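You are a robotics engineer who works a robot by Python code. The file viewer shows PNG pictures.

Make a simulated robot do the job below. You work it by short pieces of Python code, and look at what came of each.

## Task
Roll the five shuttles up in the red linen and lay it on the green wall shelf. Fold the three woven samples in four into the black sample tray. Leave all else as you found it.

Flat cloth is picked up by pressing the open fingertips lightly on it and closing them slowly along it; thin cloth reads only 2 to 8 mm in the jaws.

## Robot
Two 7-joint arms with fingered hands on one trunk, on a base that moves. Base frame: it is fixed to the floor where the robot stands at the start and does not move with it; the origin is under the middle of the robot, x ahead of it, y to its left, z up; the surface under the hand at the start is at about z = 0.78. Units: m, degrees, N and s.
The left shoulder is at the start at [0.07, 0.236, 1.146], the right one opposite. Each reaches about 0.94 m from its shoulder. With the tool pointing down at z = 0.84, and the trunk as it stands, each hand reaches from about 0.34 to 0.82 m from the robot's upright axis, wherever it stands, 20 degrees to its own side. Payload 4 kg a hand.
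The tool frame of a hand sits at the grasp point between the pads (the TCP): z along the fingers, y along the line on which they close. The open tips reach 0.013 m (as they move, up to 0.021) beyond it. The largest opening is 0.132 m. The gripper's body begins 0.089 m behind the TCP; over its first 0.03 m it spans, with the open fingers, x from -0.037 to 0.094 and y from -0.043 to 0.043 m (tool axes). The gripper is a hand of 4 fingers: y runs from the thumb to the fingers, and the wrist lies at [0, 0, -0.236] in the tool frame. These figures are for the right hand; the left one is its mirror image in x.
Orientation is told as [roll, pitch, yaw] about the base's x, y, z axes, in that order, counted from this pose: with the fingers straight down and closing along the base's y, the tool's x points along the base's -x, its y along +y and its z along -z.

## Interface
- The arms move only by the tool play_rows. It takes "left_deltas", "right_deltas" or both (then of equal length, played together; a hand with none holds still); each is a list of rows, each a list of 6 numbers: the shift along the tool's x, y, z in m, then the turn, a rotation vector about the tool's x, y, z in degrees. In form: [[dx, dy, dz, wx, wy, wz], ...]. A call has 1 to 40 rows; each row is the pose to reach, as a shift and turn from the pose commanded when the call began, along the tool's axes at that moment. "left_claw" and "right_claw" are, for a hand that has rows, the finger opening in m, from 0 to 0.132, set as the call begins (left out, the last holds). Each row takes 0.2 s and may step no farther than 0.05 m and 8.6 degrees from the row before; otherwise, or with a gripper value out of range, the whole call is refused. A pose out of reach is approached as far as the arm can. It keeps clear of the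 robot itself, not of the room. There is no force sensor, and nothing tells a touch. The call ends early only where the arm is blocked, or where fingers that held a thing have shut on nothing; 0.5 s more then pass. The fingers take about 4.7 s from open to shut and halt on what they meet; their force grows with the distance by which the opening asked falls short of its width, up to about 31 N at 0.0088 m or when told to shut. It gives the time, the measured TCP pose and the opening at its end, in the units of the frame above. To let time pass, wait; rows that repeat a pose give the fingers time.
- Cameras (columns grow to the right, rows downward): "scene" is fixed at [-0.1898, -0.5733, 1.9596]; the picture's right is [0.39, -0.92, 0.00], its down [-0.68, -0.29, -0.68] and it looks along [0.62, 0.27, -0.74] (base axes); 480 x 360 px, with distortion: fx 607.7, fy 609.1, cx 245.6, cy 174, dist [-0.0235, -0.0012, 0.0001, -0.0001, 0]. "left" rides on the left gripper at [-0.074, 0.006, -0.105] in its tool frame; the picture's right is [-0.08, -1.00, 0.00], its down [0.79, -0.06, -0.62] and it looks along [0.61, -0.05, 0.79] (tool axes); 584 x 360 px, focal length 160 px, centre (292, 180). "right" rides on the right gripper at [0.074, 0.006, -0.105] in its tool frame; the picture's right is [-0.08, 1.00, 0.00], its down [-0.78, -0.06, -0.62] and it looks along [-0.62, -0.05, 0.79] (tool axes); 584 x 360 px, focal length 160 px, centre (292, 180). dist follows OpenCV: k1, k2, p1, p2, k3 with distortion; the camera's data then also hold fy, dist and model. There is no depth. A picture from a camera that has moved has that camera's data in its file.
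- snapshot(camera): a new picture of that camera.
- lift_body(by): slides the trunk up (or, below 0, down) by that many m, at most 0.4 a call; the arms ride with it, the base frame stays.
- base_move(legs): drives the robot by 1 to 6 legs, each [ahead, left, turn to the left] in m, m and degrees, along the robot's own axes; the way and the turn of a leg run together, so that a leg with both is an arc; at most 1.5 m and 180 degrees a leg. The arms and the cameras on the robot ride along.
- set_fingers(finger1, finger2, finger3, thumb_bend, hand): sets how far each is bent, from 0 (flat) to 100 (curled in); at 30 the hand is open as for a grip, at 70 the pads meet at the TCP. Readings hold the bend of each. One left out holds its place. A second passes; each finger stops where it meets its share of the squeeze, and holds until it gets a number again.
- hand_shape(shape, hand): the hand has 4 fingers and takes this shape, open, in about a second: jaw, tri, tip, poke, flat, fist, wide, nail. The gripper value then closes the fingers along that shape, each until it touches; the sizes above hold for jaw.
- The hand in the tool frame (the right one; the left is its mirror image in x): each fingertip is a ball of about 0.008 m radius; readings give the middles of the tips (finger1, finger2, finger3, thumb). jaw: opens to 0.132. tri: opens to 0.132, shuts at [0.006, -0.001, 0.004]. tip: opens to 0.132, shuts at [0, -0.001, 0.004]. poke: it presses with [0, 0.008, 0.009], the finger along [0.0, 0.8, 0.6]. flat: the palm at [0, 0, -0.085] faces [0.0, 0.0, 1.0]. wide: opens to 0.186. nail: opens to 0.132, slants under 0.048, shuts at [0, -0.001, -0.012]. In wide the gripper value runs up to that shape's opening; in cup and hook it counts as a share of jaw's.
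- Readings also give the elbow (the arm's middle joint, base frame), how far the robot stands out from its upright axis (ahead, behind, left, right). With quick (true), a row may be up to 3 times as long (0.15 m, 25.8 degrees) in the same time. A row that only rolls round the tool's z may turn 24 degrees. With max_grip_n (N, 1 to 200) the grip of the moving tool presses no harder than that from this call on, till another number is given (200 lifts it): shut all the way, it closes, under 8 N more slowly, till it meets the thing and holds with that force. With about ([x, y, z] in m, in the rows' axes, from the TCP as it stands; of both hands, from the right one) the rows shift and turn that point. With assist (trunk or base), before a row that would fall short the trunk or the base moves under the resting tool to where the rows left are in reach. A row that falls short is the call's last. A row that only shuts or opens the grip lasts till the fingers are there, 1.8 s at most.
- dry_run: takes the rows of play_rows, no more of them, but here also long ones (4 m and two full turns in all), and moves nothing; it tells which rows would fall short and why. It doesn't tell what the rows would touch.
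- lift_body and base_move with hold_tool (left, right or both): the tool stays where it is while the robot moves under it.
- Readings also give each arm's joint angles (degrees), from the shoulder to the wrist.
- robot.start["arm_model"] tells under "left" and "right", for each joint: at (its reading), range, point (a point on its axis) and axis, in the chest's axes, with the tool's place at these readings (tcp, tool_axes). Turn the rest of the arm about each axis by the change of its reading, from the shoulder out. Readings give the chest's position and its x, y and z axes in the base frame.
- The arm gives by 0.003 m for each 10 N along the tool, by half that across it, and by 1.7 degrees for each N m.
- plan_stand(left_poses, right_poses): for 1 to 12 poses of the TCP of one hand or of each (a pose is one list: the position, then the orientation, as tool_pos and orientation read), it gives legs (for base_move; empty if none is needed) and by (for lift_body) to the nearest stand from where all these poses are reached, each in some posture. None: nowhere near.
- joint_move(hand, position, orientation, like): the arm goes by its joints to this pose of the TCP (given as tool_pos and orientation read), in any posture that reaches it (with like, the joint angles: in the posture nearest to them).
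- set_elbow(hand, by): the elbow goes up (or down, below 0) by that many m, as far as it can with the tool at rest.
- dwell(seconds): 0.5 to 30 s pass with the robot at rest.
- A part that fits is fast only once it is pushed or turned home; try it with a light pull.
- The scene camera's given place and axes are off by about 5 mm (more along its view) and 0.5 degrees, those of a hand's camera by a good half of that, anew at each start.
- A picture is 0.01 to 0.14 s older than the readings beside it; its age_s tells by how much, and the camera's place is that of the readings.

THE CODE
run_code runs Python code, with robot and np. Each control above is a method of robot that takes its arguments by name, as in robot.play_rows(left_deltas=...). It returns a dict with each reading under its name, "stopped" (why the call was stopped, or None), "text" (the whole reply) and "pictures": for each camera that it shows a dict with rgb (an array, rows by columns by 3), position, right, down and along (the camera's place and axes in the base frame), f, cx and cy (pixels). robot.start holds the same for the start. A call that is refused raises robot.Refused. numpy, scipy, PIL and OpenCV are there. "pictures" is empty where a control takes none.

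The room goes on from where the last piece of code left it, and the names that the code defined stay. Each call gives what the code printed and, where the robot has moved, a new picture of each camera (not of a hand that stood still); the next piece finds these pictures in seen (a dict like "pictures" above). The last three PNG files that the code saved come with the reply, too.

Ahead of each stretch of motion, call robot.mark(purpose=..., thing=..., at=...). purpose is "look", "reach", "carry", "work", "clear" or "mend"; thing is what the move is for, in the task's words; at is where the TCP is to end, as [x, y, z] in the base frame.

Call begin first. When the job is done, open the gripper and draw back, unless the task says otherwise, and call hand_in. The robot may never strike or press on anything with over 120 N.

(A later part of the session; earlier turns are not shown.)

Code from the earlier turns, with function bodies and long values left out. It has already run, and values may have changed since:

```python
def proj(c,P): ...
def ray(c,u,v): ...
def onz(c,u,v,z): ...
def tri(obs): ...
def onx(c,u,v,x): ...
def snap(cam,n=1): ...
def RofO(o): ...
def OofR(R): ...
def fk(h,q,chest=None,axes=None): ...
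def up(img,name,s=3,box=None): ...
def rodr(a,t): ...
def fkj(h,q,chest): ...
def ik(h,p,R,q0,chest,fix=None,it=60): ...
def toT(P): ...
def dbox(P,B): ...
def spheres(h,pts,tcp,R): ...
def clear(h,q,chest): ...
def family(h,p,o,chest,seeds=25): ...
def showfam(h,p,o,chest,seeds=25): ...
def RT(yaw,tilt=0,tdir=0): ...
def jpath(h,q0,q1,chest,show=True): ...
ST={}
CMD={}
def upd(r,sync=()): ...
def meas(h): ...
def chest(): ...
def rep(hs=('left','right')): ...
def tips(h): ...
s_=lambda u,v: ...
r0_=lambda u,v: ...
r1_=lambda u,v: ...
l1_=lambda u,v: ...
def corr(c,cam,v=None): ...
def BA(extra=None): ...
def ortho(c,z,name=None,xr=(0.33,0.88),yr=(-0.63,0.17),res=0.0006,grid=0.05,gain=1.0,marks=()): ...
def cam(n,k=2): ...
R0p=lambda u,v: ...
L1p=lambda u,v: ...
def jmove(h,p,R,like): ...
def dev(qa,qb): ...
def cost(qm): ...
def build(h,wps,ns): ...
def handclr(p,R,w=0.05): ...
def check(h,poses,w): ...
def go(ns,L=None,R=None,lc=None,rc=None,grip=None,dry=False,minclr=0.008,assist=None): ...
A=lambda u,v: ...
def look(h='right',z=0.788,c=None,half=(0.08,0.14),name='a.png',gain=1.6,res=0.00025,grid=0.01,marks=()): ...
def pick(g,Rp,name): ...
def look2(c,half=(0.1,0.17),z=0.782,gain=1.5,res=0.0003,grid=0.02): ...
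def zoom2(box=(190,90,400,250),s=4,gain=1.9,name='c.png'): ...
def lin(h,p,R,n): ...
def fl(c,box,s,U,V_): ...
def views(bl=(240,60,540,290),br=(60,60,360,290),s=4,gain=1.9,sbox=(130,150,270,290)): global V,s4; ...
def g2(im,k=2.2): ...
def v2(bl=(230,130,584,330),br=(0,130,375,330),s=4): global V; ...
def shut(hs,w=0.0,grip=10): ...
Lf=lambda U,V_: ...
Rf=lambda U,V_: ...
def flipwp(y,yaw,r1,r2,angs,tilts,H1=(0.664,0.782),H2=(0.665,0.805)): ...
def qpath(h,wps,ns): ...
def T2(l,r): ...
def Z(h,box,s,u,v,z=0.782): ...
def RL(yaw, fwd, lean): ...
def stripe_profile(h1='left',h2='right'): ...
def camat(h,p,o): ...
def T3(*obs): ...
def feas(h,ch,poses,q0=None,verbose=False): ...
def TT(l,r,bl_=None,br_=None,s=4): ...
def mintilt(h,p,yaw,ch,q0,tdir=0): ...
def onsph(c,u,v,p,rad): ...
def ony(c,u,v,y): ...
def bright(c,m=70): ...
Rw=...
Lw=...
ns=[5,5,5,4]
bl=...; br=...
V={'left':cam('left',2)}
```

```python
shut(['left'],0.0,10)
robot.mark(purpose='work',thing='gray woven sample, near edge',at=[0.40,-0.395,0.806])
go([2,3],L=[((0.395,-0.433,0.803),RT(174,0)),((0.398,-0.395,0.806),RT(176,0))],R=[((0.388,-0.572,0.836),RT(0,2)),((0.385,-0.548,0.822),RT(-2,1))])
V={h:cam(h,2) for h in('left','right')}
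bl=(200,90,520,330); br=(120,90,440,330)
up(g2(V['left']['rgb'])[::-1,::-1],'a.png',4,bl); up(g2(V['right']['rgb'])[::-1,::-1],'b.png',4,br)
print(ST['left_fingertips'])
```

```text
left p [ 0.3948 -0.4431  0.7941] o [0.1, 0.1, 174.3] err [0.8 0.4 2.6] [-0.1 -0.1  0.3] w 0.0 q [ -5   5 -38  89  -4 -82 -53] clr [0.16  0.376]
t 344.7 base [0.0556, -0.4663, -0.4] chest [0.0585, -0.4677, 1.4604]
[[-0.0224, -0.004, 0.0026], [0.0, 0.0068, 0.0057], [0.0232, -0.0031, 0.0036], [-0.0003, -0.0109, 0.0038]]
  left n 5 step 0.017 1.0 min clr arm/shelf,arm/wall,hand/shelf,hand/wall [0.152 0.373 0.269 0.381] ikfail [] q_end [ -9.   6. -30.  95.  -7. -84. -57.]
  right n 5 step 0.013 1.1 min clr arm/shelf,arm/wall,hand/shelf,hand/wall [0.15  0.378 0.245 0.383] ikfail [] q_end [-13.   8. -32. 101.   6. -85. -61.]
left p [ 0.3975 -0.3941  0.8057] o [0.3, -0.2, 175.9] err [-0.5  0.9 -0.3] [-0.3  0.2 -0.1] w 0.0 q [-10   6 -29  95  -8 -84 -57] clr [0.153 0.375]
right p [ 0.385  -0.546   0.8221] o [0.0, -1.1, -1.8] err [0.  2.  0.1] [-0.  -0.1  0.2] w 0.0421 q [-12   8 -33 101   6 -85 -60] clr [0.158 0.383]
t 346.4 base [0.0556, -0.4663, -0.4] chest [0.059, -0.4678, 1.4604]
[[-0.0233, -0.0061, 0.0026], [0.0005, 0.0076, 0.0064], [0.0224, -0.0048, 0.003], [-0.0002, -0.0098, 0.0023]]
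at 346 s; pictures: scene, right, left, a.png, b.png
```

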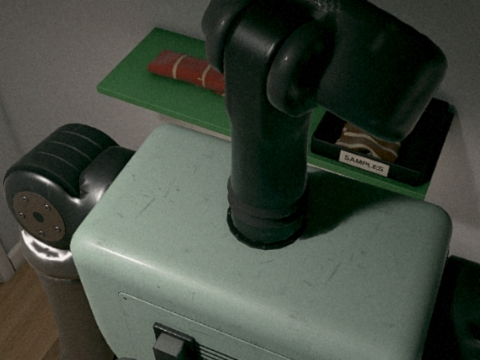

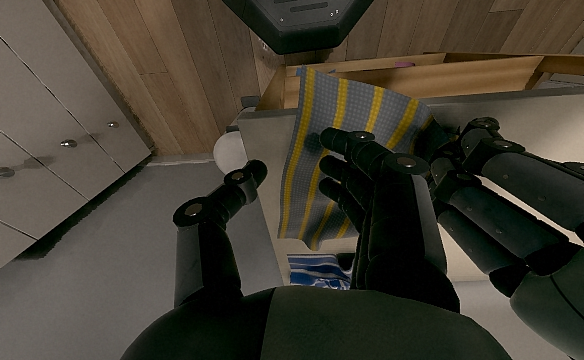

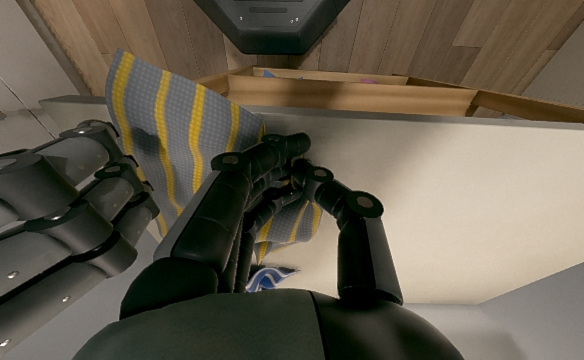

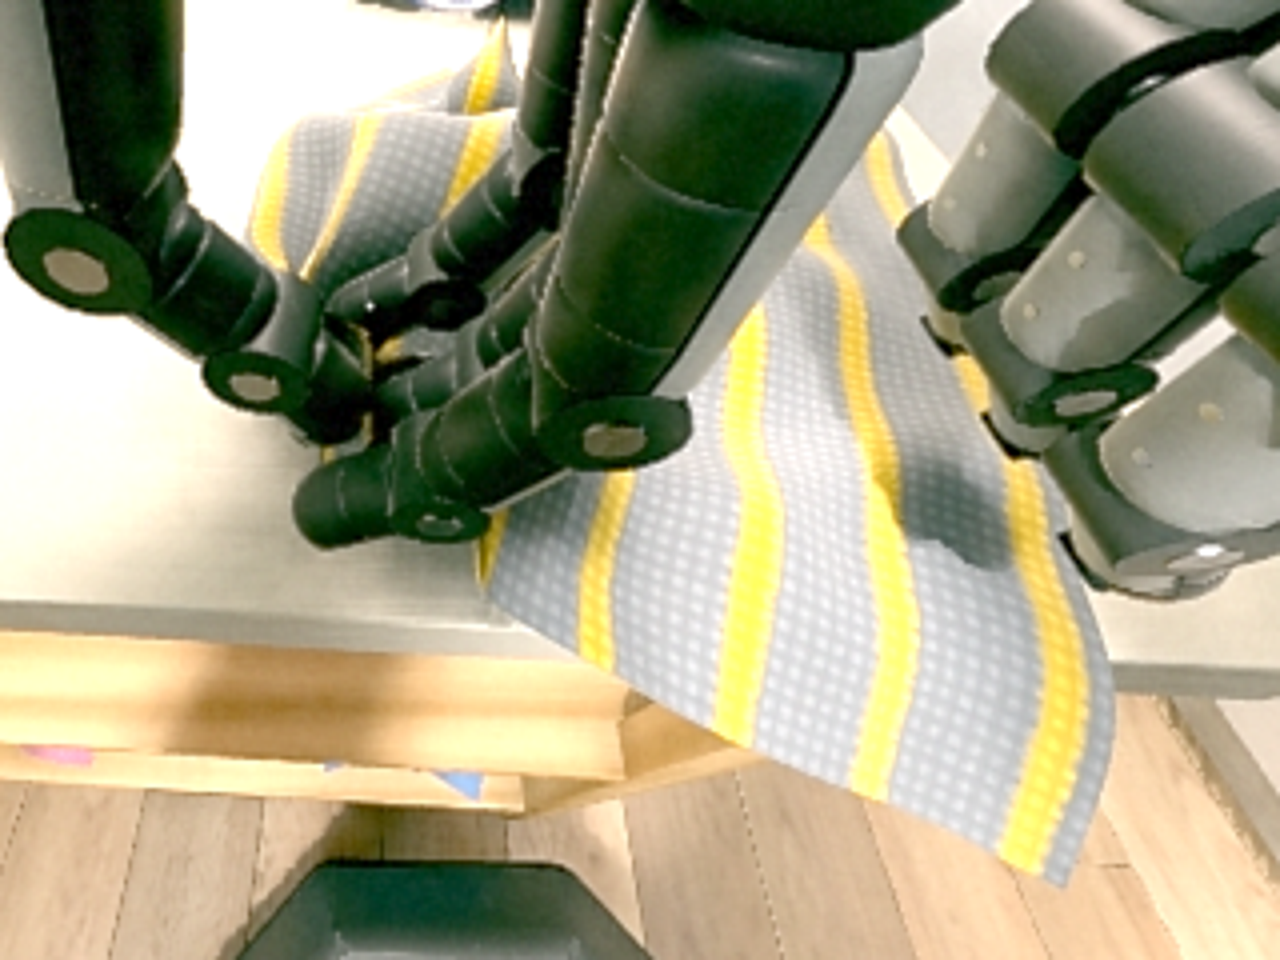

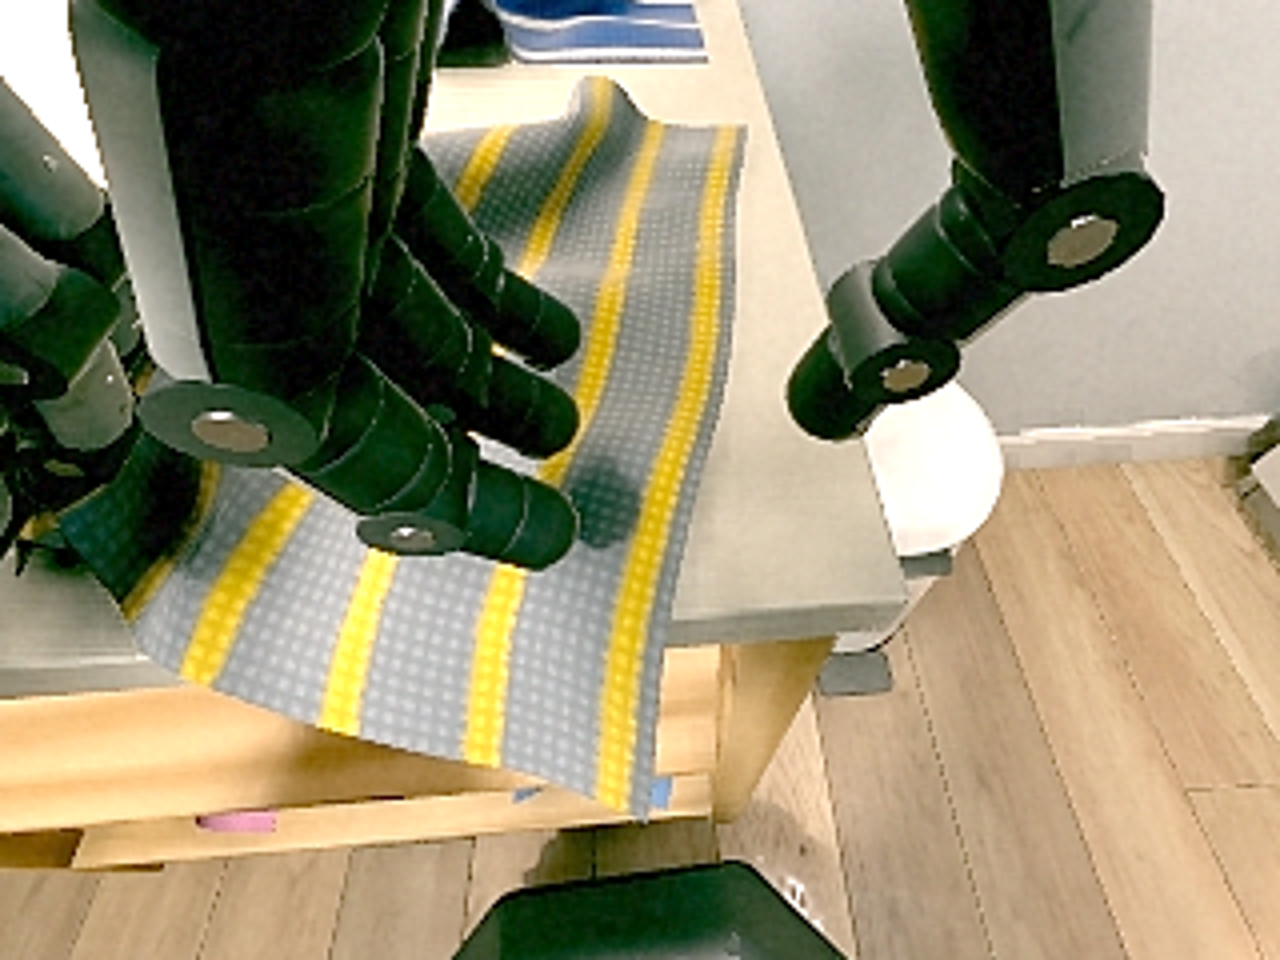

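```python
for l,r_ in [((1066,887),(643,820)),((1022,868),(612,806)),((870,796),(483,764)),((733,741),(338,733)),((595,665),(195,682)),((485,585),(130,618))]: print(TT(l,r_))
print('FR',Z('right',br,4,747,127))
Lw=[((0.45,-0.38,0.815),RT(158,0)),((0.52,-0.365,0.812),RT(132,0))]
Rw=[((0.39,-0.53,0.84),RT(-20,1)),((0.405,-0.475,0.835),RT(-46,1))]
print(go([4,5],L=Lw,R=Rw,dry=True))
print(go([4,5,3],L=Lw+[None],R=Rw+[((0.421,-0.453,0.792),RT(-54,0))],dry=True))
```

```text
(array([ 0.3216, -0.5294,  0.7476]), 0.0005)
(array([ 0.3247, -0.5225,  0.7478]), 0.0002)
(array([ 0.3357, -0.4938,  0.754 ]), 0.0005)
(array([ 0.3437, -0.4641,  0.7648]), 0.0006)
(array([ 0.3548, -0.4362,  0.7761]), 0.0006)
(array([ 0.3701, -0.4167,  0.7765]), 0.0003)
FR [ 0.5466 -0.5894  0.782 ]
  left n 9 step 0.019 6.8 min clr arm/shelf,arm/wall,hand/shelf,hand/wall [0.051 0.252 0.223 0.24 ] ikfail [] q_end [  8.   2. -17.  77. -32. -83. -89.]
  right n 9 step 0.015 6.8 min clr arm/shelf,arm/wall,hand/shelf,hand/wall [0.136 0.365 0.229 0.352] ikfail [] q_end [ -3.   3. -45.  93.  28. -88. -27.]
True
  left n 12 step 0.019 6.8 min clr arm/shelf,arm/wall,hand/shelf,hand/wall [0.051 0.252 0.223 0.24 ] ikfail [] q_end [  8.   2. -17.  77. -32. -83. -89.]
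  right n 12 step 0.023 5.9 min clr arm/shelf,arm/wall,hand/shelf,hand/wall [0.134 0.348 0.229 0.335] ikfail [] q_end [ -1.  -5. -41.  79.  29. -80. -24.]
True
at 346 s; pictures: scene
```

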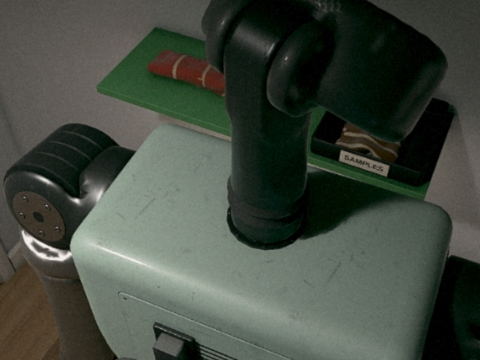

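```python
robot.mark(purpose='mend',thing='gray woven sample, draw its overhanging corner back onto the table',at=[0.52,-0.365,0.812])
go([4,5],L=Lw,R=Rw)
V={h:cam(h,2) for h in('left','right')}
bl=(200,60,584,330); br=(100,60,440,330)
up(g2(V['left']['rgb'])[::-1,::-1],'a.png',3.3,bl); up(g2(V['right']['rgb'])[::-1,::-1],'b.png',3.6,br)
print(ST['left_fingertips'])
```

```text
left n 9 step 0.019 6.8 min clr arm/shelf,arm/wall,hand/shelf,hand/wall [0.051 0.252 0.223 0.24 ] ikfail [] q_end [  8.   2. -17.  77. -32. -83. -89.]
  right n 9 step 0.015 6.8 min clr arm/shelf,arm/wall,hand/shelf,hand/wall [0.136 0.365 0.229 0.352] ikfail [] q_end [ -3.   3. -45.  93.  28. -88. -27.]
left p [ 0.5201 -0.3635  0.8123] o [0.4, 0.2, 131.9] err [0.1 1.5 0.3] [-0.4  0.2 -0.1] w 0.0 q [  8   2 -16  77 -34 -83 -88] clr [0.049 0.252]
right p [ 0.4048 -0.4724  0.8356] o [0.5, -0.8, -46.1] err [-0.2  2.6  0.6] [-0.2  0.1 -0.1] w 0.0421 q [ -3   3 -46  93  28 -88 -26] clr [0.137 0.366]
t 348.7 base [0.0556, -0.4663, -0.4] chest [0.0604, -0.4671, 1.4602]
[[-0.0233, -0.0061, 0.0026], [0.0005, 0.0076, 0.0064], [0.0224, -0.0048, 0.003], [-0.0002, -0.0098, 0.0023]]
at 349 s; pictures: scene, right, left, a.png, b.png
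```

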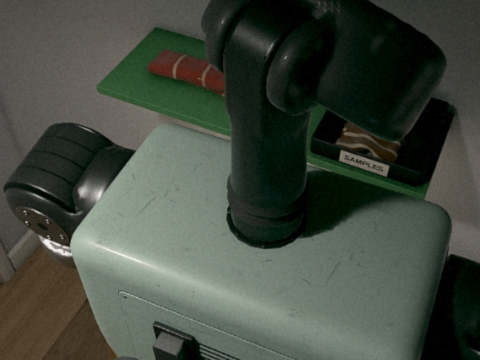

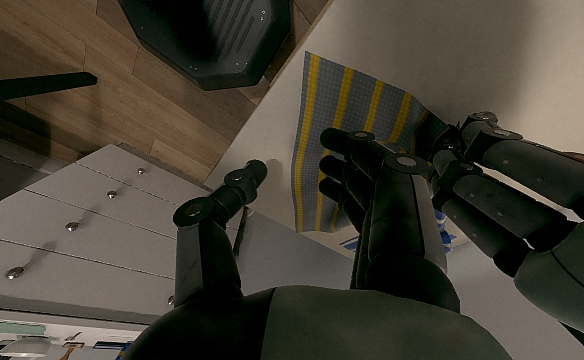

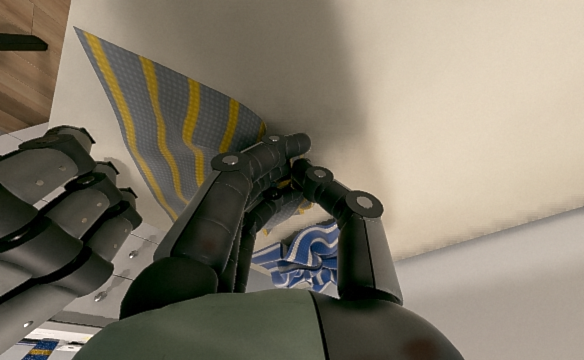

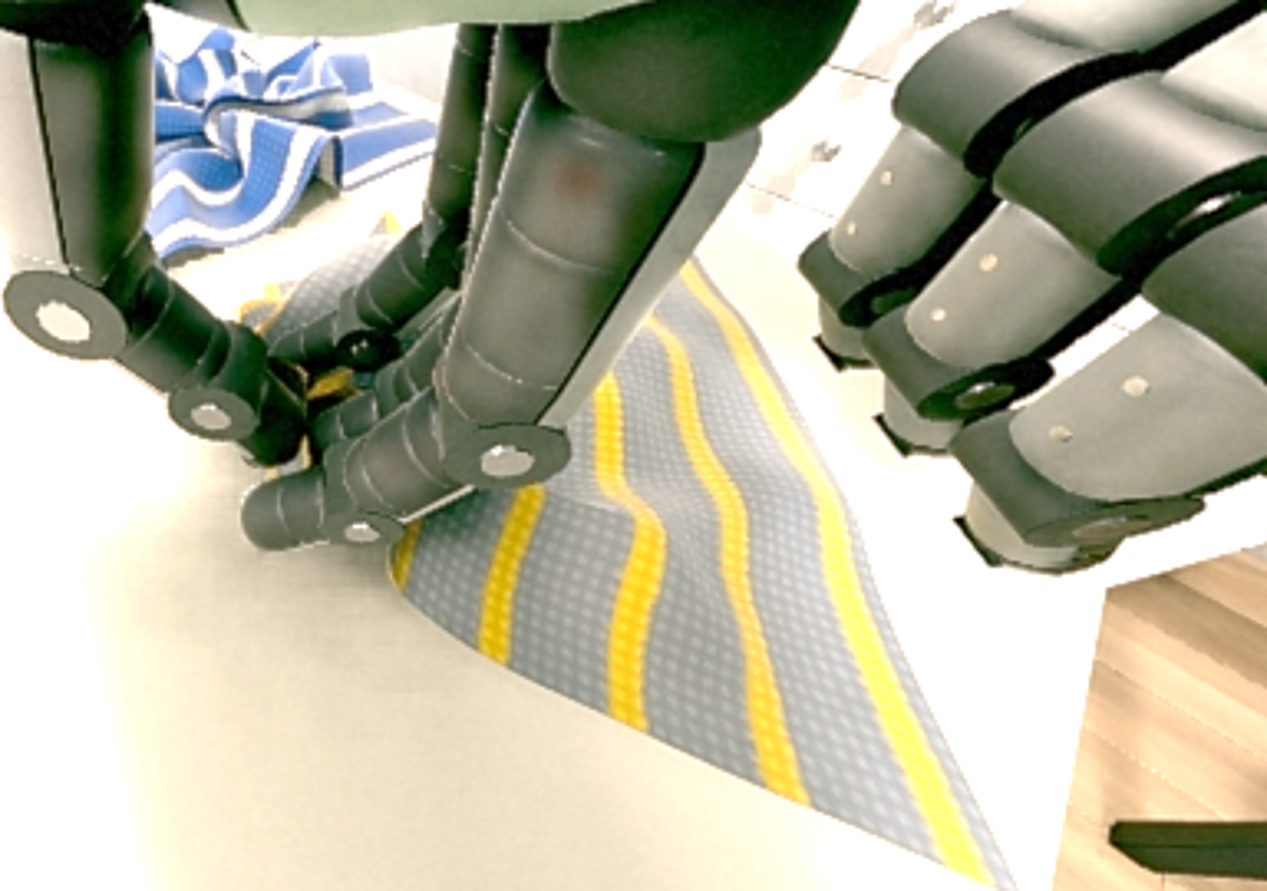

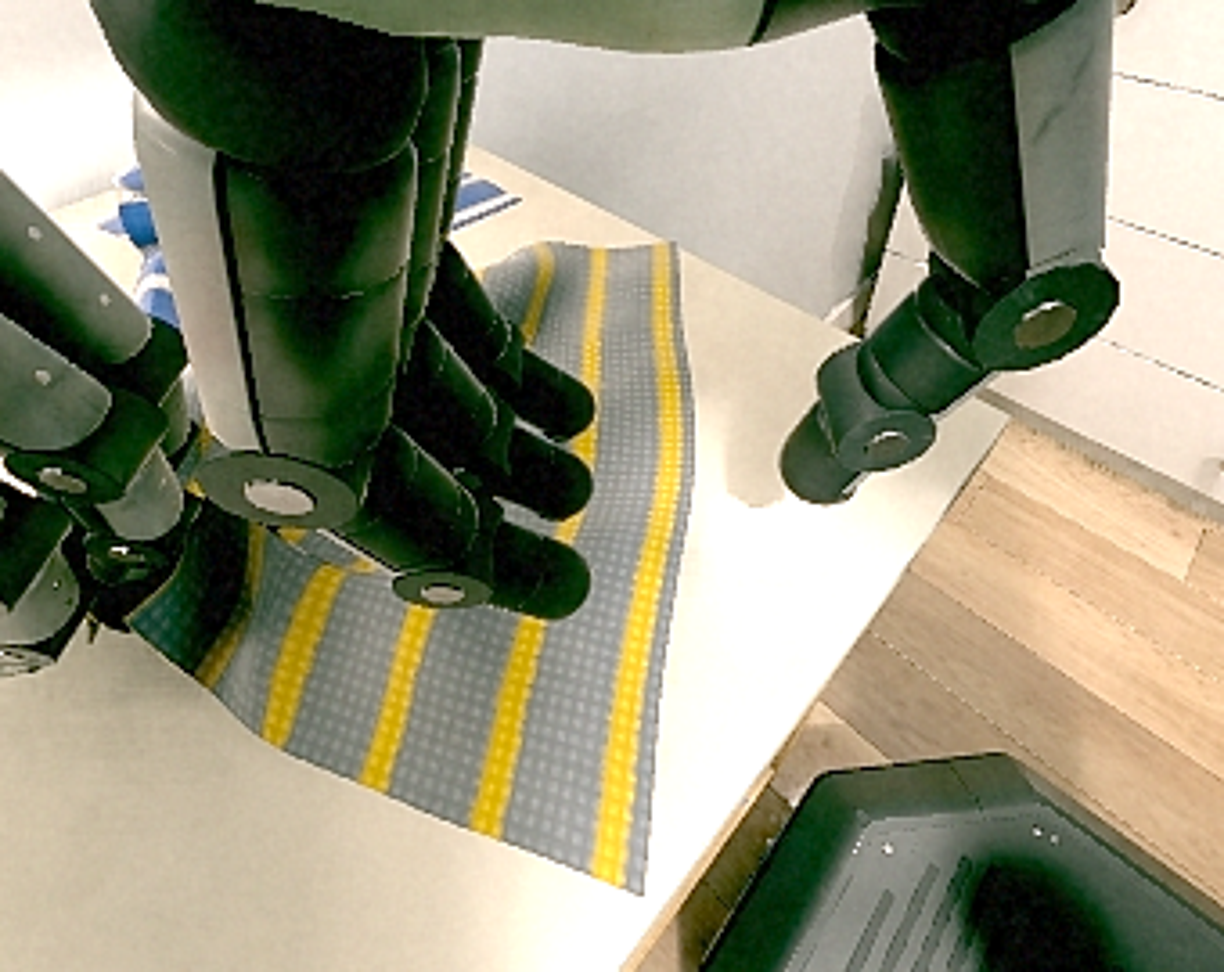

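```python
Cn=Z('right',br,3.6,644,896); E=Z('right',br,3.6,372,787); Sd=Z('right',br,3.6,668,660)
print(Cn,E,Sd,'table edge',Z('right',br,3.6,660,915,0.78),Z('right',br,3.6,770,765,0.78))
def cornerpose(Cn,E,hand,w=0.042,a=0.007,d=0.014):
    e=(E-Cn)[:2]; e/=np.linalg.norm(e)
    if hand=='right': n=np.array([e[1],-e[0]]); yaw=np.degrees(np.arctan2(-e[0],e[1]))
    else: n=np.array([-e[1],e[0]]); yaw=np.degrees(np.arctan2(-e[0],e[1]))%360
    return Cn[:2]+(a+w/2+0.009)*e+d*n,yaw
P,yw=cornerpose(Cn,E,'right'); print(P.round(4),yw, np.linalg.norm(P-meas('left')[0][:2]))
Rw=[((P[0],P[1]-0.008,0.815),RT(yw+5,0)),((P[0],P[1]-0.002,0.7915),RT(yw,0))]
print(go([3,2],R=Rw,dry=True))
```

```text
[ 0.3639 -0.4076  0.782 ] [ 0.4275 -0.3813  0.782 ] [ 0.3922 -0.4481  0.782 ] table edge [ 0.3592 -0.4073  0.78  ] [ 0.357  -0.4454  0.78  ]
[ 0.4034 -0.4064] -67.53382851458427 0.12429561401772643
  right n 5 step 0.029 7.2 min clr arm/shelf,arm/wall,hand/shelf,hand/wall [0.137 0.365 0.232 0.352] ikfail [] q_end [ -1.  -9. -46.  74.  36. -79. -11.]
True
at 349 s; pictures: scene
```

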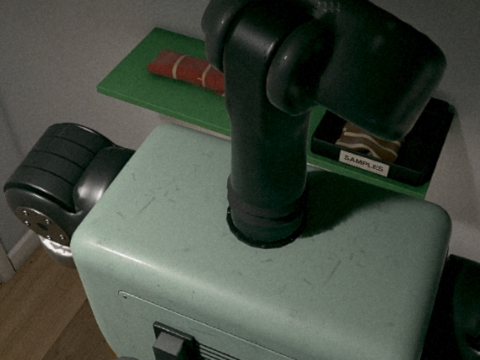

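```python
P,yw=cornerpose(Cn,E,'right',a=0.007,d=0.014)
Rw=[((P[0]-0.002,P[1]-0.012,0.818),RT(yw+5,0)),((P[0],P[1]-0.0022,0.7915),RT(yw,0))]
Lw=[((0.521,-0.358,0.812),RT(116,13,202)),((0.521,-0.357,0.812),RT(114,14,202))]
ns=[4,3]
if go(ns,L=Lw,R=Rw,dry=True):
    robot.mark(purpose='reach',thing='gray woven sample, near-right corner',at=[float(P[0]),float(P[1]),0.792])
    go(ns,L=Lw,R=Rw)
    print(tips('right').round(4))
    V={h:cam(h,2) for h in('left','right')}
    bl=(260,90,584,330); br=(90,70,410,290)
    up(g2(V['left']['rgb'])[::-1,::-1],'a.png',3.6,bl); up(g2(V['right']['rgb'])[::-1,::-1],'b.png',4,br)
```

```text
left n 7 step 0.002 7.0 min clr arm/shelf,arm/wall,hand/shelf,hand/wall [0.038 0.199 0.223 0.221] ikfail [] q_end [  17.   -6.    2.   61.  -49.  -91. -106.]
  right n 7 step 0.020 5.5 min clr arm/shelf,arm/wall,hand/shelf,hand/wall [0.136 0.365 0.23  0.352] ikfail [] q_end [ -1.  -9. -46.  74.  35. -79. -11.]
  left n 7 step 0.002 7.0 min clr arm/shelf,arm/wall,hand/shelf,hand/wall [0.038 0.199 0.223 0.221] ikfail [] q_end [  17.   -6.    2.   61.  -49.  -91. -106.]
  right n 7 step 0.020 5.5 min clr arm/shelf,arm/wall,hand/shelf,hand/wall [0.136 0.365 0.23  0.352] ikfail [] q_end [ -1.  -9. -46.  74.  35. -79. -11.]
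left p [ 0.5209 -0.3549  0.8111] o [14.3, -0.4, 114.1] err [-0.1  2.1 -0.9] [-0.2  0.2  0.2] w 0.0 q [  16   -6    2   62  -46  -91 -109] clr [0.037 0.2  ]
right p [ 0.4028 -0.4057  0.7926] o [-0.2, -0.3, -67.5] err [-0.6  2.9  1.1] [-0.4  0.1  0. ] w 0.0423 q [  1  -6 -48  76  26 -80   0] clr [0.153 0.368]
t 350.9 base [0.0556, -0.4663, -0.4] chest [0.0609, -0.4667, 1.4602]
[[ 0.4208 -0.3734  0.7874]
 [ 0.4291 -0.3942  0.7873]
 [ 0.4385 -0.4152  0.7871]
 [ 0.3739 -0.4176  0.7904]]
at 351 s; pictures: scene, right, left, a.png, b.png
```

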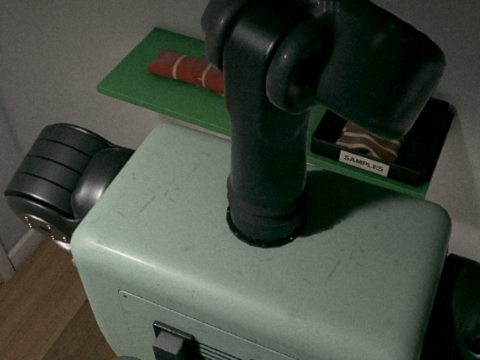

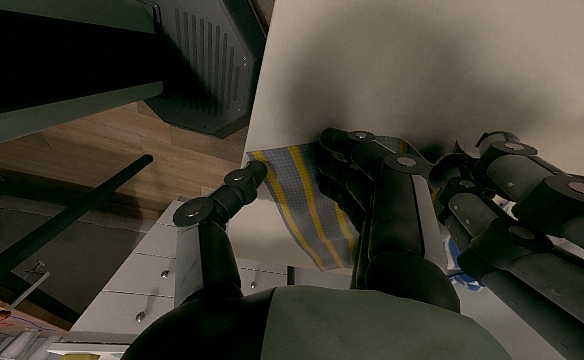

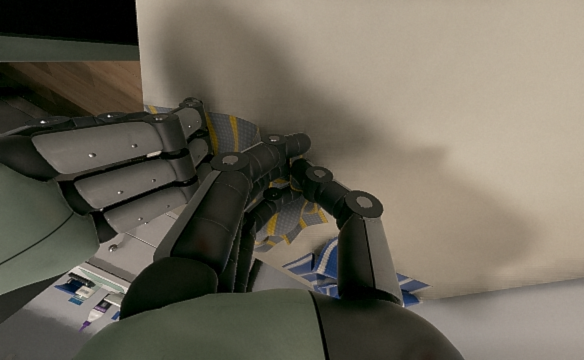

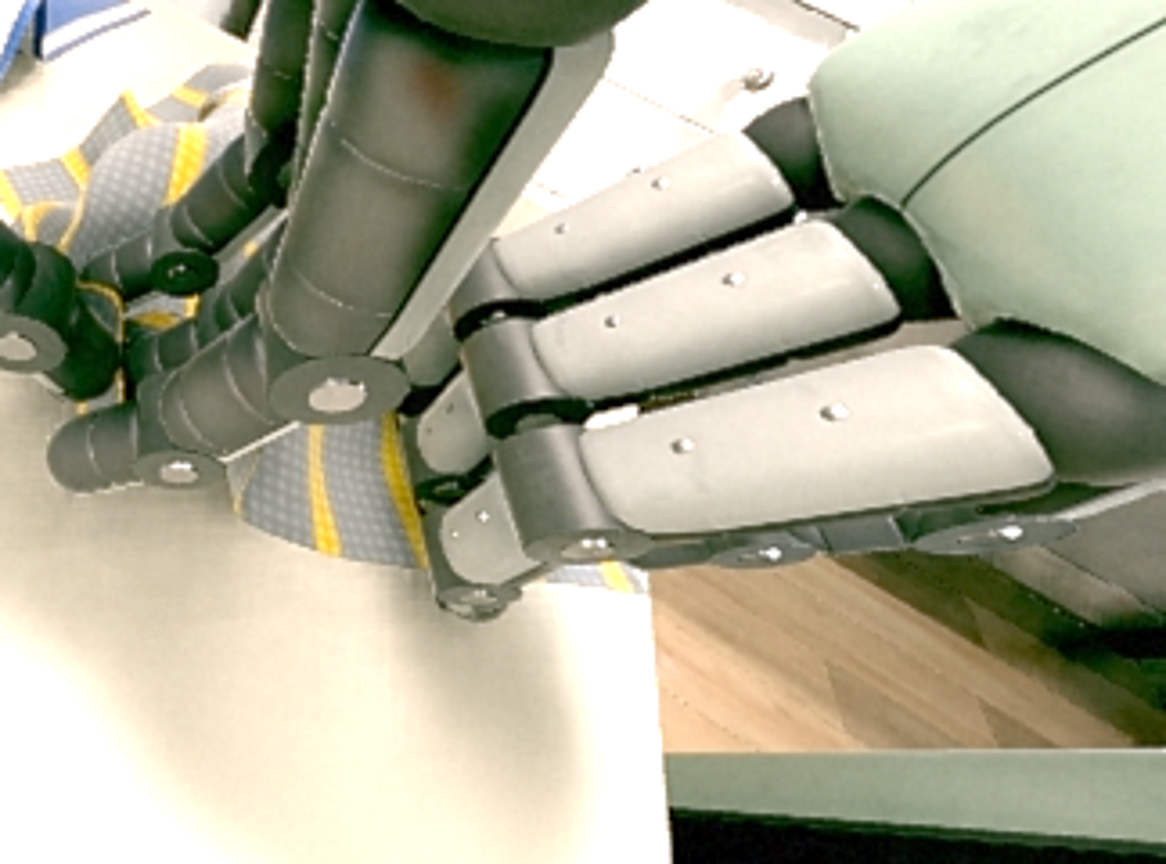

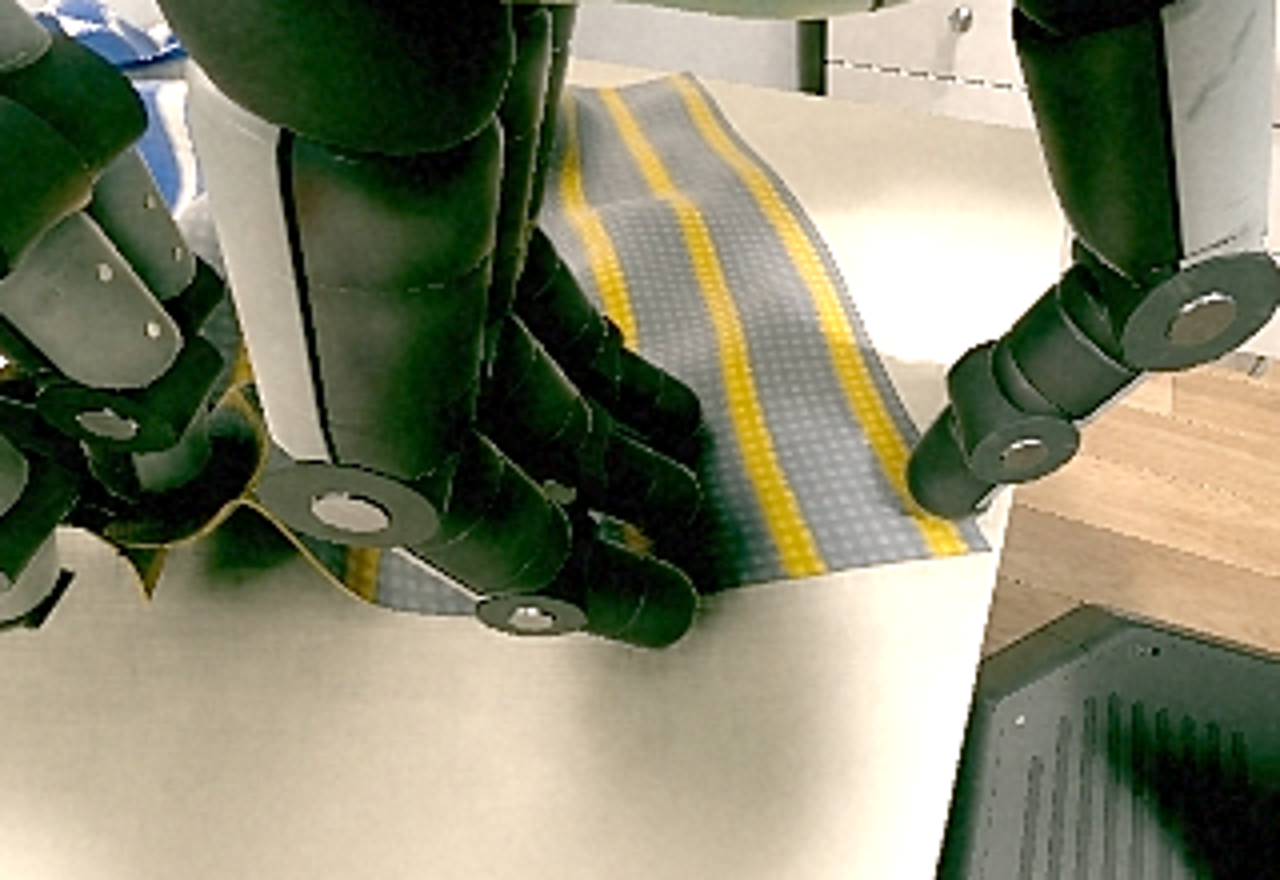

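```python
p=CMD['right'][0]; R_=CMD['right'][1]; e=R_[:,1]
W=[(p+np.array([0,0,-0.001]),R_)]+[(p+np.array([0,0,-0.001])+e*0.008*(i+1)/8,R_) for i in range(8)]
go([1]*9,R=W,rc=0.0,grip=10)
print(ST['right_fingertips'])
V={h:cam(h,2) for h in('left','right')}
up(g2(V['left']['rgb'])[::-1,::-1],'a.png',3.6,bl); up(g2(V['right']['rgb'])[::-1,::-1],'b.png',4,br)
```

```text
right n 9 step 0.001 0.0 min clr arm/shelf,arm/wall,hand/shelf,hand/wall [0.147 0.36  0.268 0.348] ikfail [] q_end [  1.  -7. -46.  74.  24. -80.  -0.]
right p [ 0.4101 -0.4026  0.793 ] o [-0.1, -0.2, -67.6] err [-0.7  2.9  2.5] [-0.2  0.  -0.1] w 0.0 q [  2  -7 -47  75  22 -80   3] clr [0.147 0.362]
t 355.5 base [0.0556, -0.4663, -0.4] chest [0.06, -0.4671, 1.4603]
[[0.0226, -0.0048, 0.0027], [-0.0004, 0.0049, 0.0061], [-0.0225, -0.0043, 0.0035], [0.0002, -0.0107, 0.004]]
at 356 s; pictures: scene, right, a.png, b.png
```

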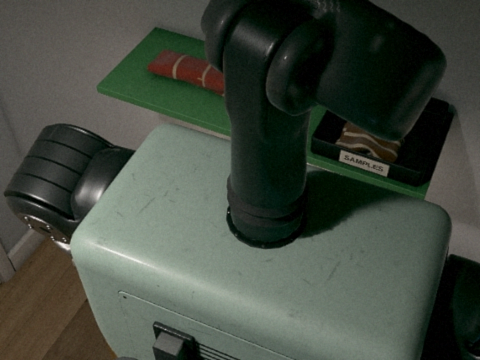

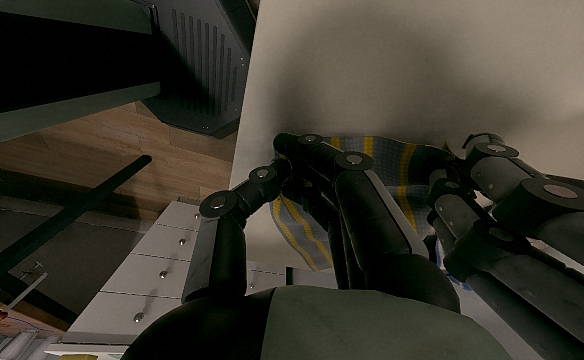

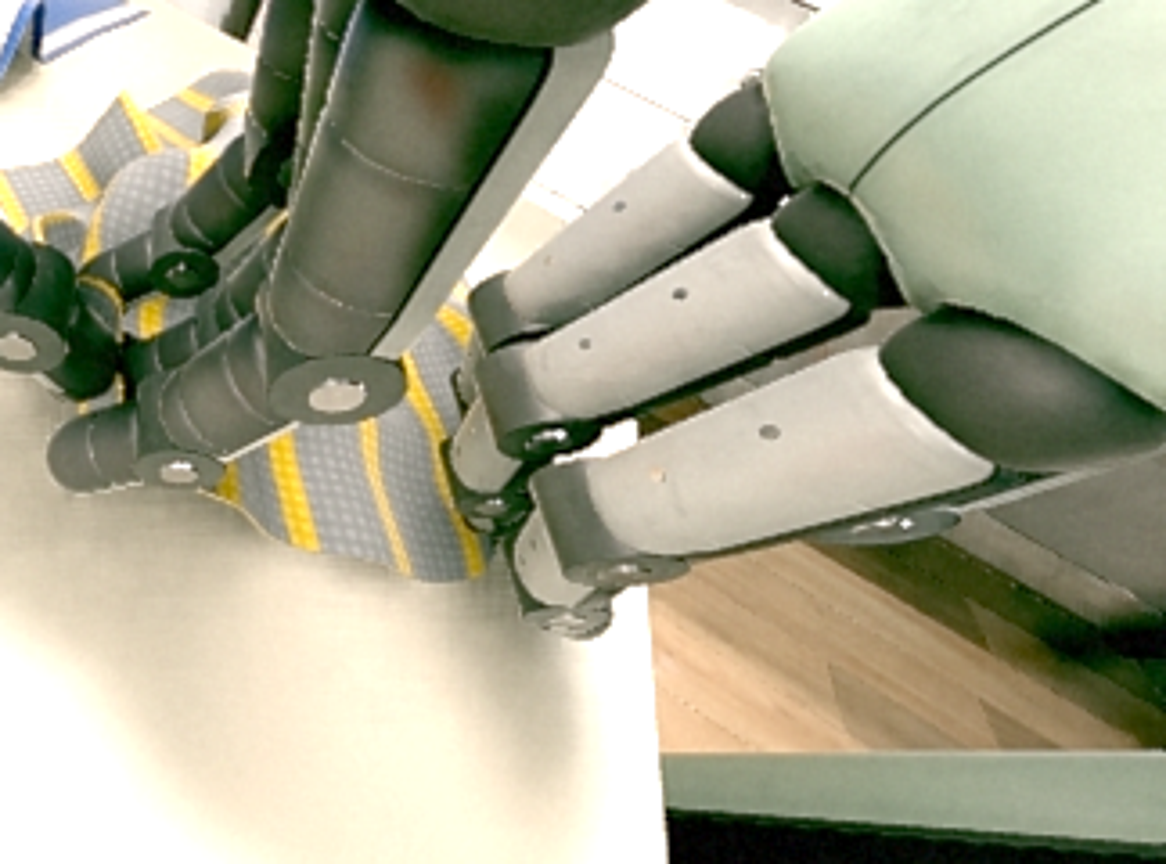

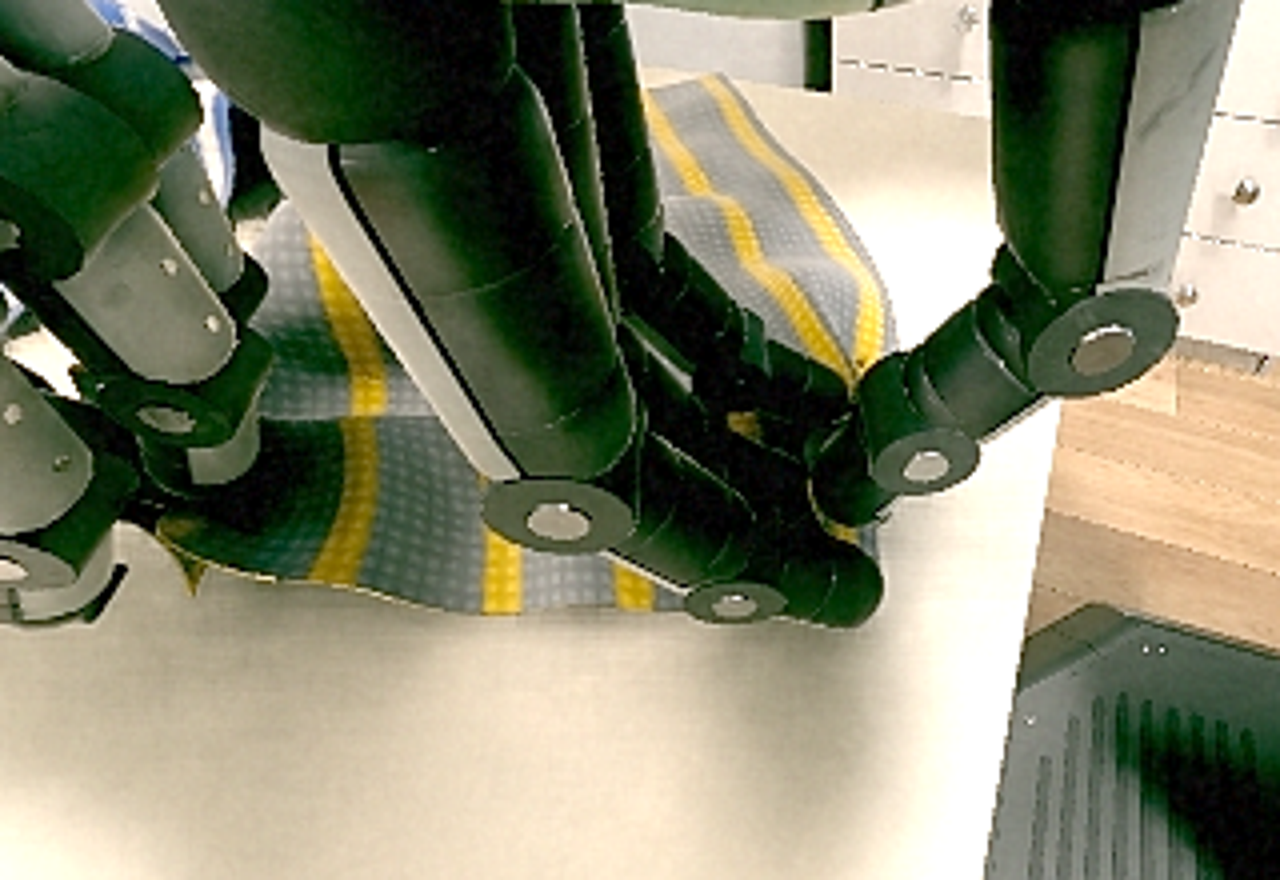

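```python
def pair(c,phi,s,z,fwd=0,lL=0,lR=0,zl=None):
    a=np.radians(phi); e=np.array([-np.sin(a),np.cos(a)]); n=np.array([np.cos(a),np.sin(a)]); c=np.array(c,float)
    vL=fwd*n-lL*e; vR=fwd*n+lR*e
    return ((np.r_[c+e*s/2,z if zl is None else zl],RT(180+phi,np.linalg.norm(vL),np.degrees(np.arctan2(vL[1],vL[0])))),
            (np.r_[c-e*s/2,z],RT(phi,np.linalg.norm(vR),np.degrees(np.arctan2(vR[1],vR[0])))))
K=[pair((0.459,-0.386),-60,0.122,0.818,0,11,2,0.823),pair((0.445,-0.41),-36,0.123,0.872,3,6,4),pair((0.437,-0.44),-11,0.124,0.955,10,4,4),pair((0.437,-0.452),0,0.125,1.035,17,4,4)]
Lw=[k[0] for k in K]; Rw=[k[1] for k in K]; ns=[3,4,4,4]
if go(ns,L=Lw,R=Rw,dry=True):
    robot.mark(purpose='work',thing='gray woven sample, hang it straight',at=[0.437,-0.514,1.035])
    go(ns,L=Lw,R=Rw)
    print(ST['left_fingertips'],ST['right_fingertips'])
```

```text
left n 15 step 0.027 7.4 min clr arm/shelf,arm/wall,hand/shelf,hand/wall [0.028 0.203 0.123 0.223] ikfail [] q_end [ -14.    0.  -20.  132.  -28. -103.  -45.]
  right n 15 step 0.027 7.2 min clr arm/shelf,arm/wall,hand/shelf,hand/wall [0.116 0.356 0.12  0.336] ikfail [] q_end [  -5.   11.  -37.  130.   -6. -104.  -46.]
  left n 15 step 0.027 7.4 min clr arm/shelf,arm/wall,hand/shelf,hand/wall [0.028 0.203 0.123 0.223] ikfail [] q_end [ -14.    0.  -20.  132.  -28. -103.  -45.]
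  right n 15 step 0.027 7.2 min clr arm/shelf,arm/wall,hand/shelf,hand/wall [0.116 0.356 0.12  0.336] ikfail [] q_end [  -5.   11.  -37.  130.   -6. -104.  -46.]
left p [ 0.4364 -0.3875  1.0346] o [4.1, 16.7, -179.2] err [-0.6  2.  -0.4] [0.  0.3 0.2] w 0.0 q [ -13    2  -22  132  -23 -103  -46] clr [0.124 0.363]
right p [ 0.4363 -0.5125  1.0353] o [4.3, -17.0, -0.7] err [-0.7  2.   0.3] [ 0.2 -0.  -0. ] w 0.0 q [  -5   11  -37  130   -6 -103  -45] clr [0.119 0.358]
t 359.1 base [0.0556, -0.4663, -0.4] chest [0.0592, -0.4677, 1.4602]
[[-0.0233, -0.0061, 0.0026], [0.0004, 0.0069, 0.0074], [0.0224, -0.0048, 0.003], [0.0002, -0.0082, 0.0026]] [[0.0226, -0.0048, 0.0027], [0.0, 0.0069, 0.007], [-0.0235, -0.0051, 0.0034], [-0.0002, -0.0089, 0.0032]]
at 359 s; pictures: scene, right, left
```

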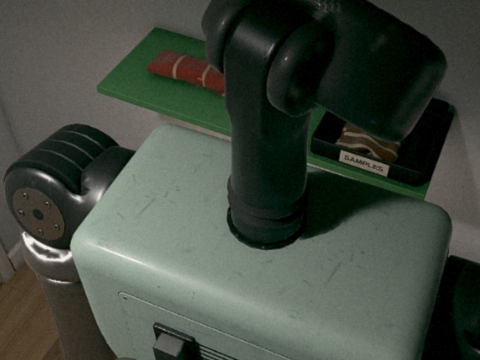

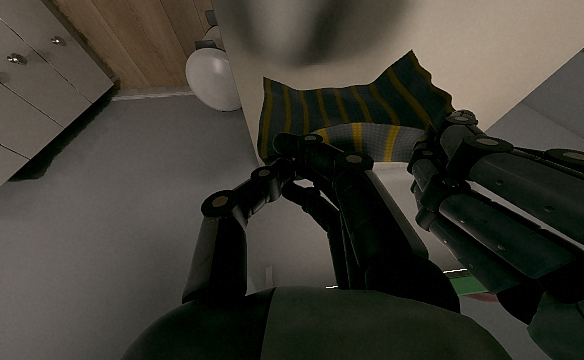

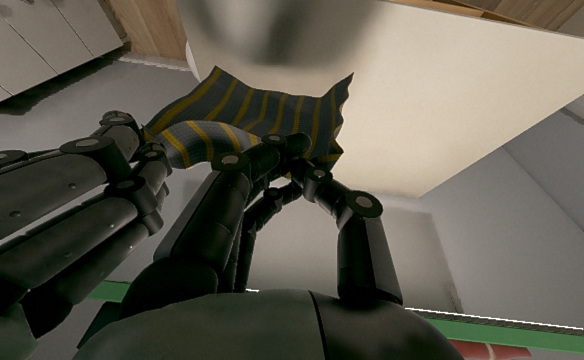

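```python
V={h:cam(h,1) for h in('left','right')}
bl=(230,150,520,360); br=(110,150,400,360)
up(g2(V['left']['rgb'])[::-1,::-1],'a.png',4,bl); up(g2(V['right']['rgb'])[::-1,::-1],'b.png',4,br)
```

```text
at 361 s; pictures: a.png, b.png
```

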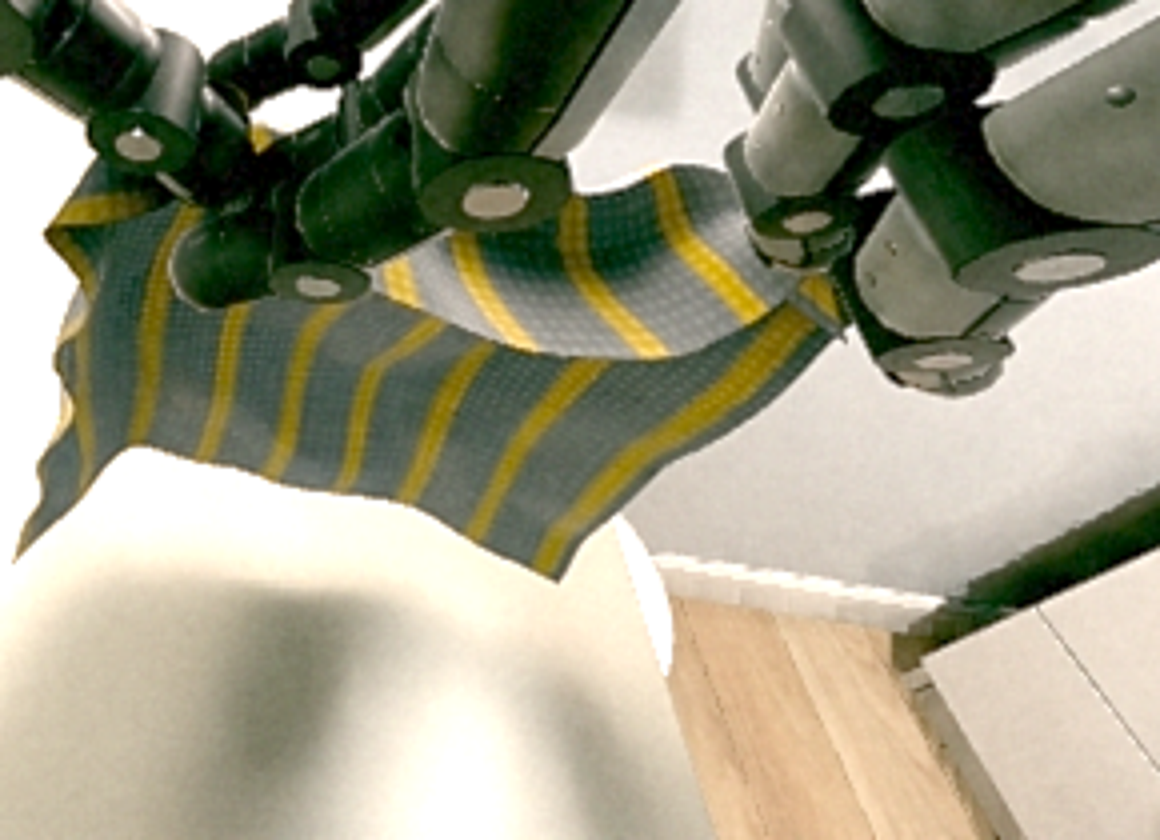

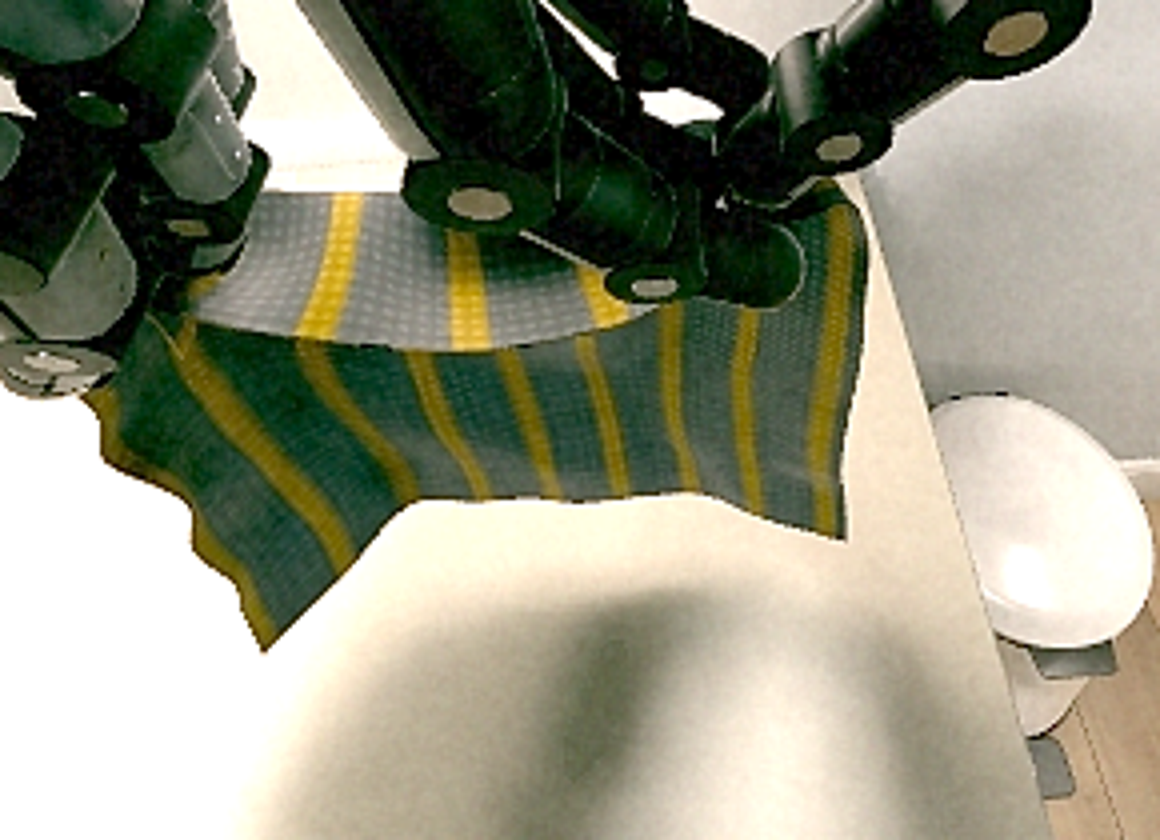

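```python
for l,r_ in [((15,562),(265,652)),((85,485),(343,567)),((140,445),(405,503)),((205,460),(480,497)),((272,478),(549,497)),((343,490),(617,497)),((405,500),(690,491)),((475,540),(752,513)),((543,574),(825,535)),((558,582),(846,541))]:
    print(TT(l,r_))
print('top')
for l,r_ in [((403,300),(197,290)),((520,347),(315,337)),((652,357),(470,350)),((755,316),(610,327))]: print(TT(l,r_))
```

```text
(array([ 0.4303, -0.3171,  0.8312]), 0.002)
(array([ 0.4574, -0.336 ,  0.8331]), 0.0037)
(array([ 0.4775, -0.3548,  0.8343]), 0.0018)
(array([ 0.4806, -0.3833,  0.8236]), 0.0009)
(array([ 0.4785, -0.4139,  0.8197]), 0.0004)
(array([ 0.4752, -0.4452,  0.8213]), 0.0012)
(array([ 0.4798, -0.4763,  0.8089]), 0.0011)
(array([ 0.4652, -0.504 ,  0.8128]), 0.0006)
(array([ 0.4574, -0.5344,  0.8044]), 0.0013)
(array([ 0.4572, -0.5435,  0.7976]), 0.0017)
top
(array([ 0.4145, -0.416 ,  1.0302]), 0.0044)
(array([ 0.4097, -0.4367,  1.0234]), 0.002)
(array([ 0.4109, -0.4627,  1.0181]), 0.0011)
(array([ 0.4185, -0.4871,  1.0171]), 0.0053)
at 361 s; pictures: none, as the robot has not moved
```

```python
K=[pair((0.435,-0.458),0,0.128,1.003,14,3,3,0.998),pair((0.478,-0.462),0,0.131,0.952,12,3,3,0.946),pair((0.525,-0.462),0,0.132,0.90,11,2,2,0.897),pair((0.512,-0.458),0,0.132,0.85,6,2,2)]
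Lw=[k[0] for k in K]; Rw=[k[1] for k in K]; ns=[3,3,3,3]
if go(ns,L=Lw,R=Rw,dry=True):
    robot.mark(purpose='work',thing='gray woven sample, first fold',at=[0.512,-0.524,0.85])
    go(ns,L=Lw,R=Rw)
    print(ST['left_fingertips'],ST['right_fingertips'])
    V={h:cam(h,2) for h in('left','right')}
    bl=(180,120,520,360); br=(60,120,400,360)
    up(g2(V['left']['rgb'],2.6)[::-1,::-1],'a.png',4,bl); up(g2(V['right']['rgb'],3)[::-1,::-1],'b.png',4,br)
```

```text
left n 12 step 0.025 2.3 min clr arm/shelf,arm/wall,hand/shelf,hand/wall [0.049 0.263 0.115 0.253] ikfail [] q_end [  2.   2. -21.  90. -23. -84. -46.]
  right n 12 step 0.026 2.3 min clr arm/shelf,arm/wall,hand/shelf,hand/wall [0.044 0.258 0.11  0.248] ikfail [] q_end [  2.   1. -25.  89.  -6. -84. -58.]
  left n 12 step 0.025 2.3 min clr arm/shelf,arm/wall,hand/shelf,hand/wall [0.049 0.263 0.115 0.253] ikfail [] q_end [  2.   2. -21.  90. -23. -84. -46.]
  right n 12 step 0.026 2.3 min clr arm/shelf,arm/wall,hand/shelf,hand/wall [0.044 0.258 0.11  0.248] ikfail [] q_end [  2.   1. -25.  89.  -6. -84. -58.]
left p [ 0.5108 -0.3909  0.8496] o [2.1, 6.1, -180.0] err [-1.2  1.1 -0.4] [-0.1 -0.1 -0.1] w 0.0 q [  1   2 -21  90 -23 -84 -46] clr [0.055 0.27 ]
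right p [ 0.5111 -0.5219  0.8501] o [2.1, -6.1, -0.2] err [-0.9  2.1  0.1] [ 0.1 -0.1 -0.1] w 0.0 q [  2   1 -26  90  -8 -84 -56] clr [0.049 0.265]
t 364.5 base [0.0556, -0.4663, -0.4] chest [0.0604, -0.4673, 1.4601]
[[-0.0233, -0.0061, 0.0026], [0.0004, 0.0069, 0.0074], [0.0224, -0.0048, 0.003], [0.0002, -0.0082, 0.0026]] [[0.0226, -0.0048, 0.0027], [0.0, 0.0069, 0.007], [-0.0235, -0.0051, 0.0034], [-0.0002, -0.0089, 0.0032]]
at 365 s; pictures: scene, right, left, a.png, b.png
```

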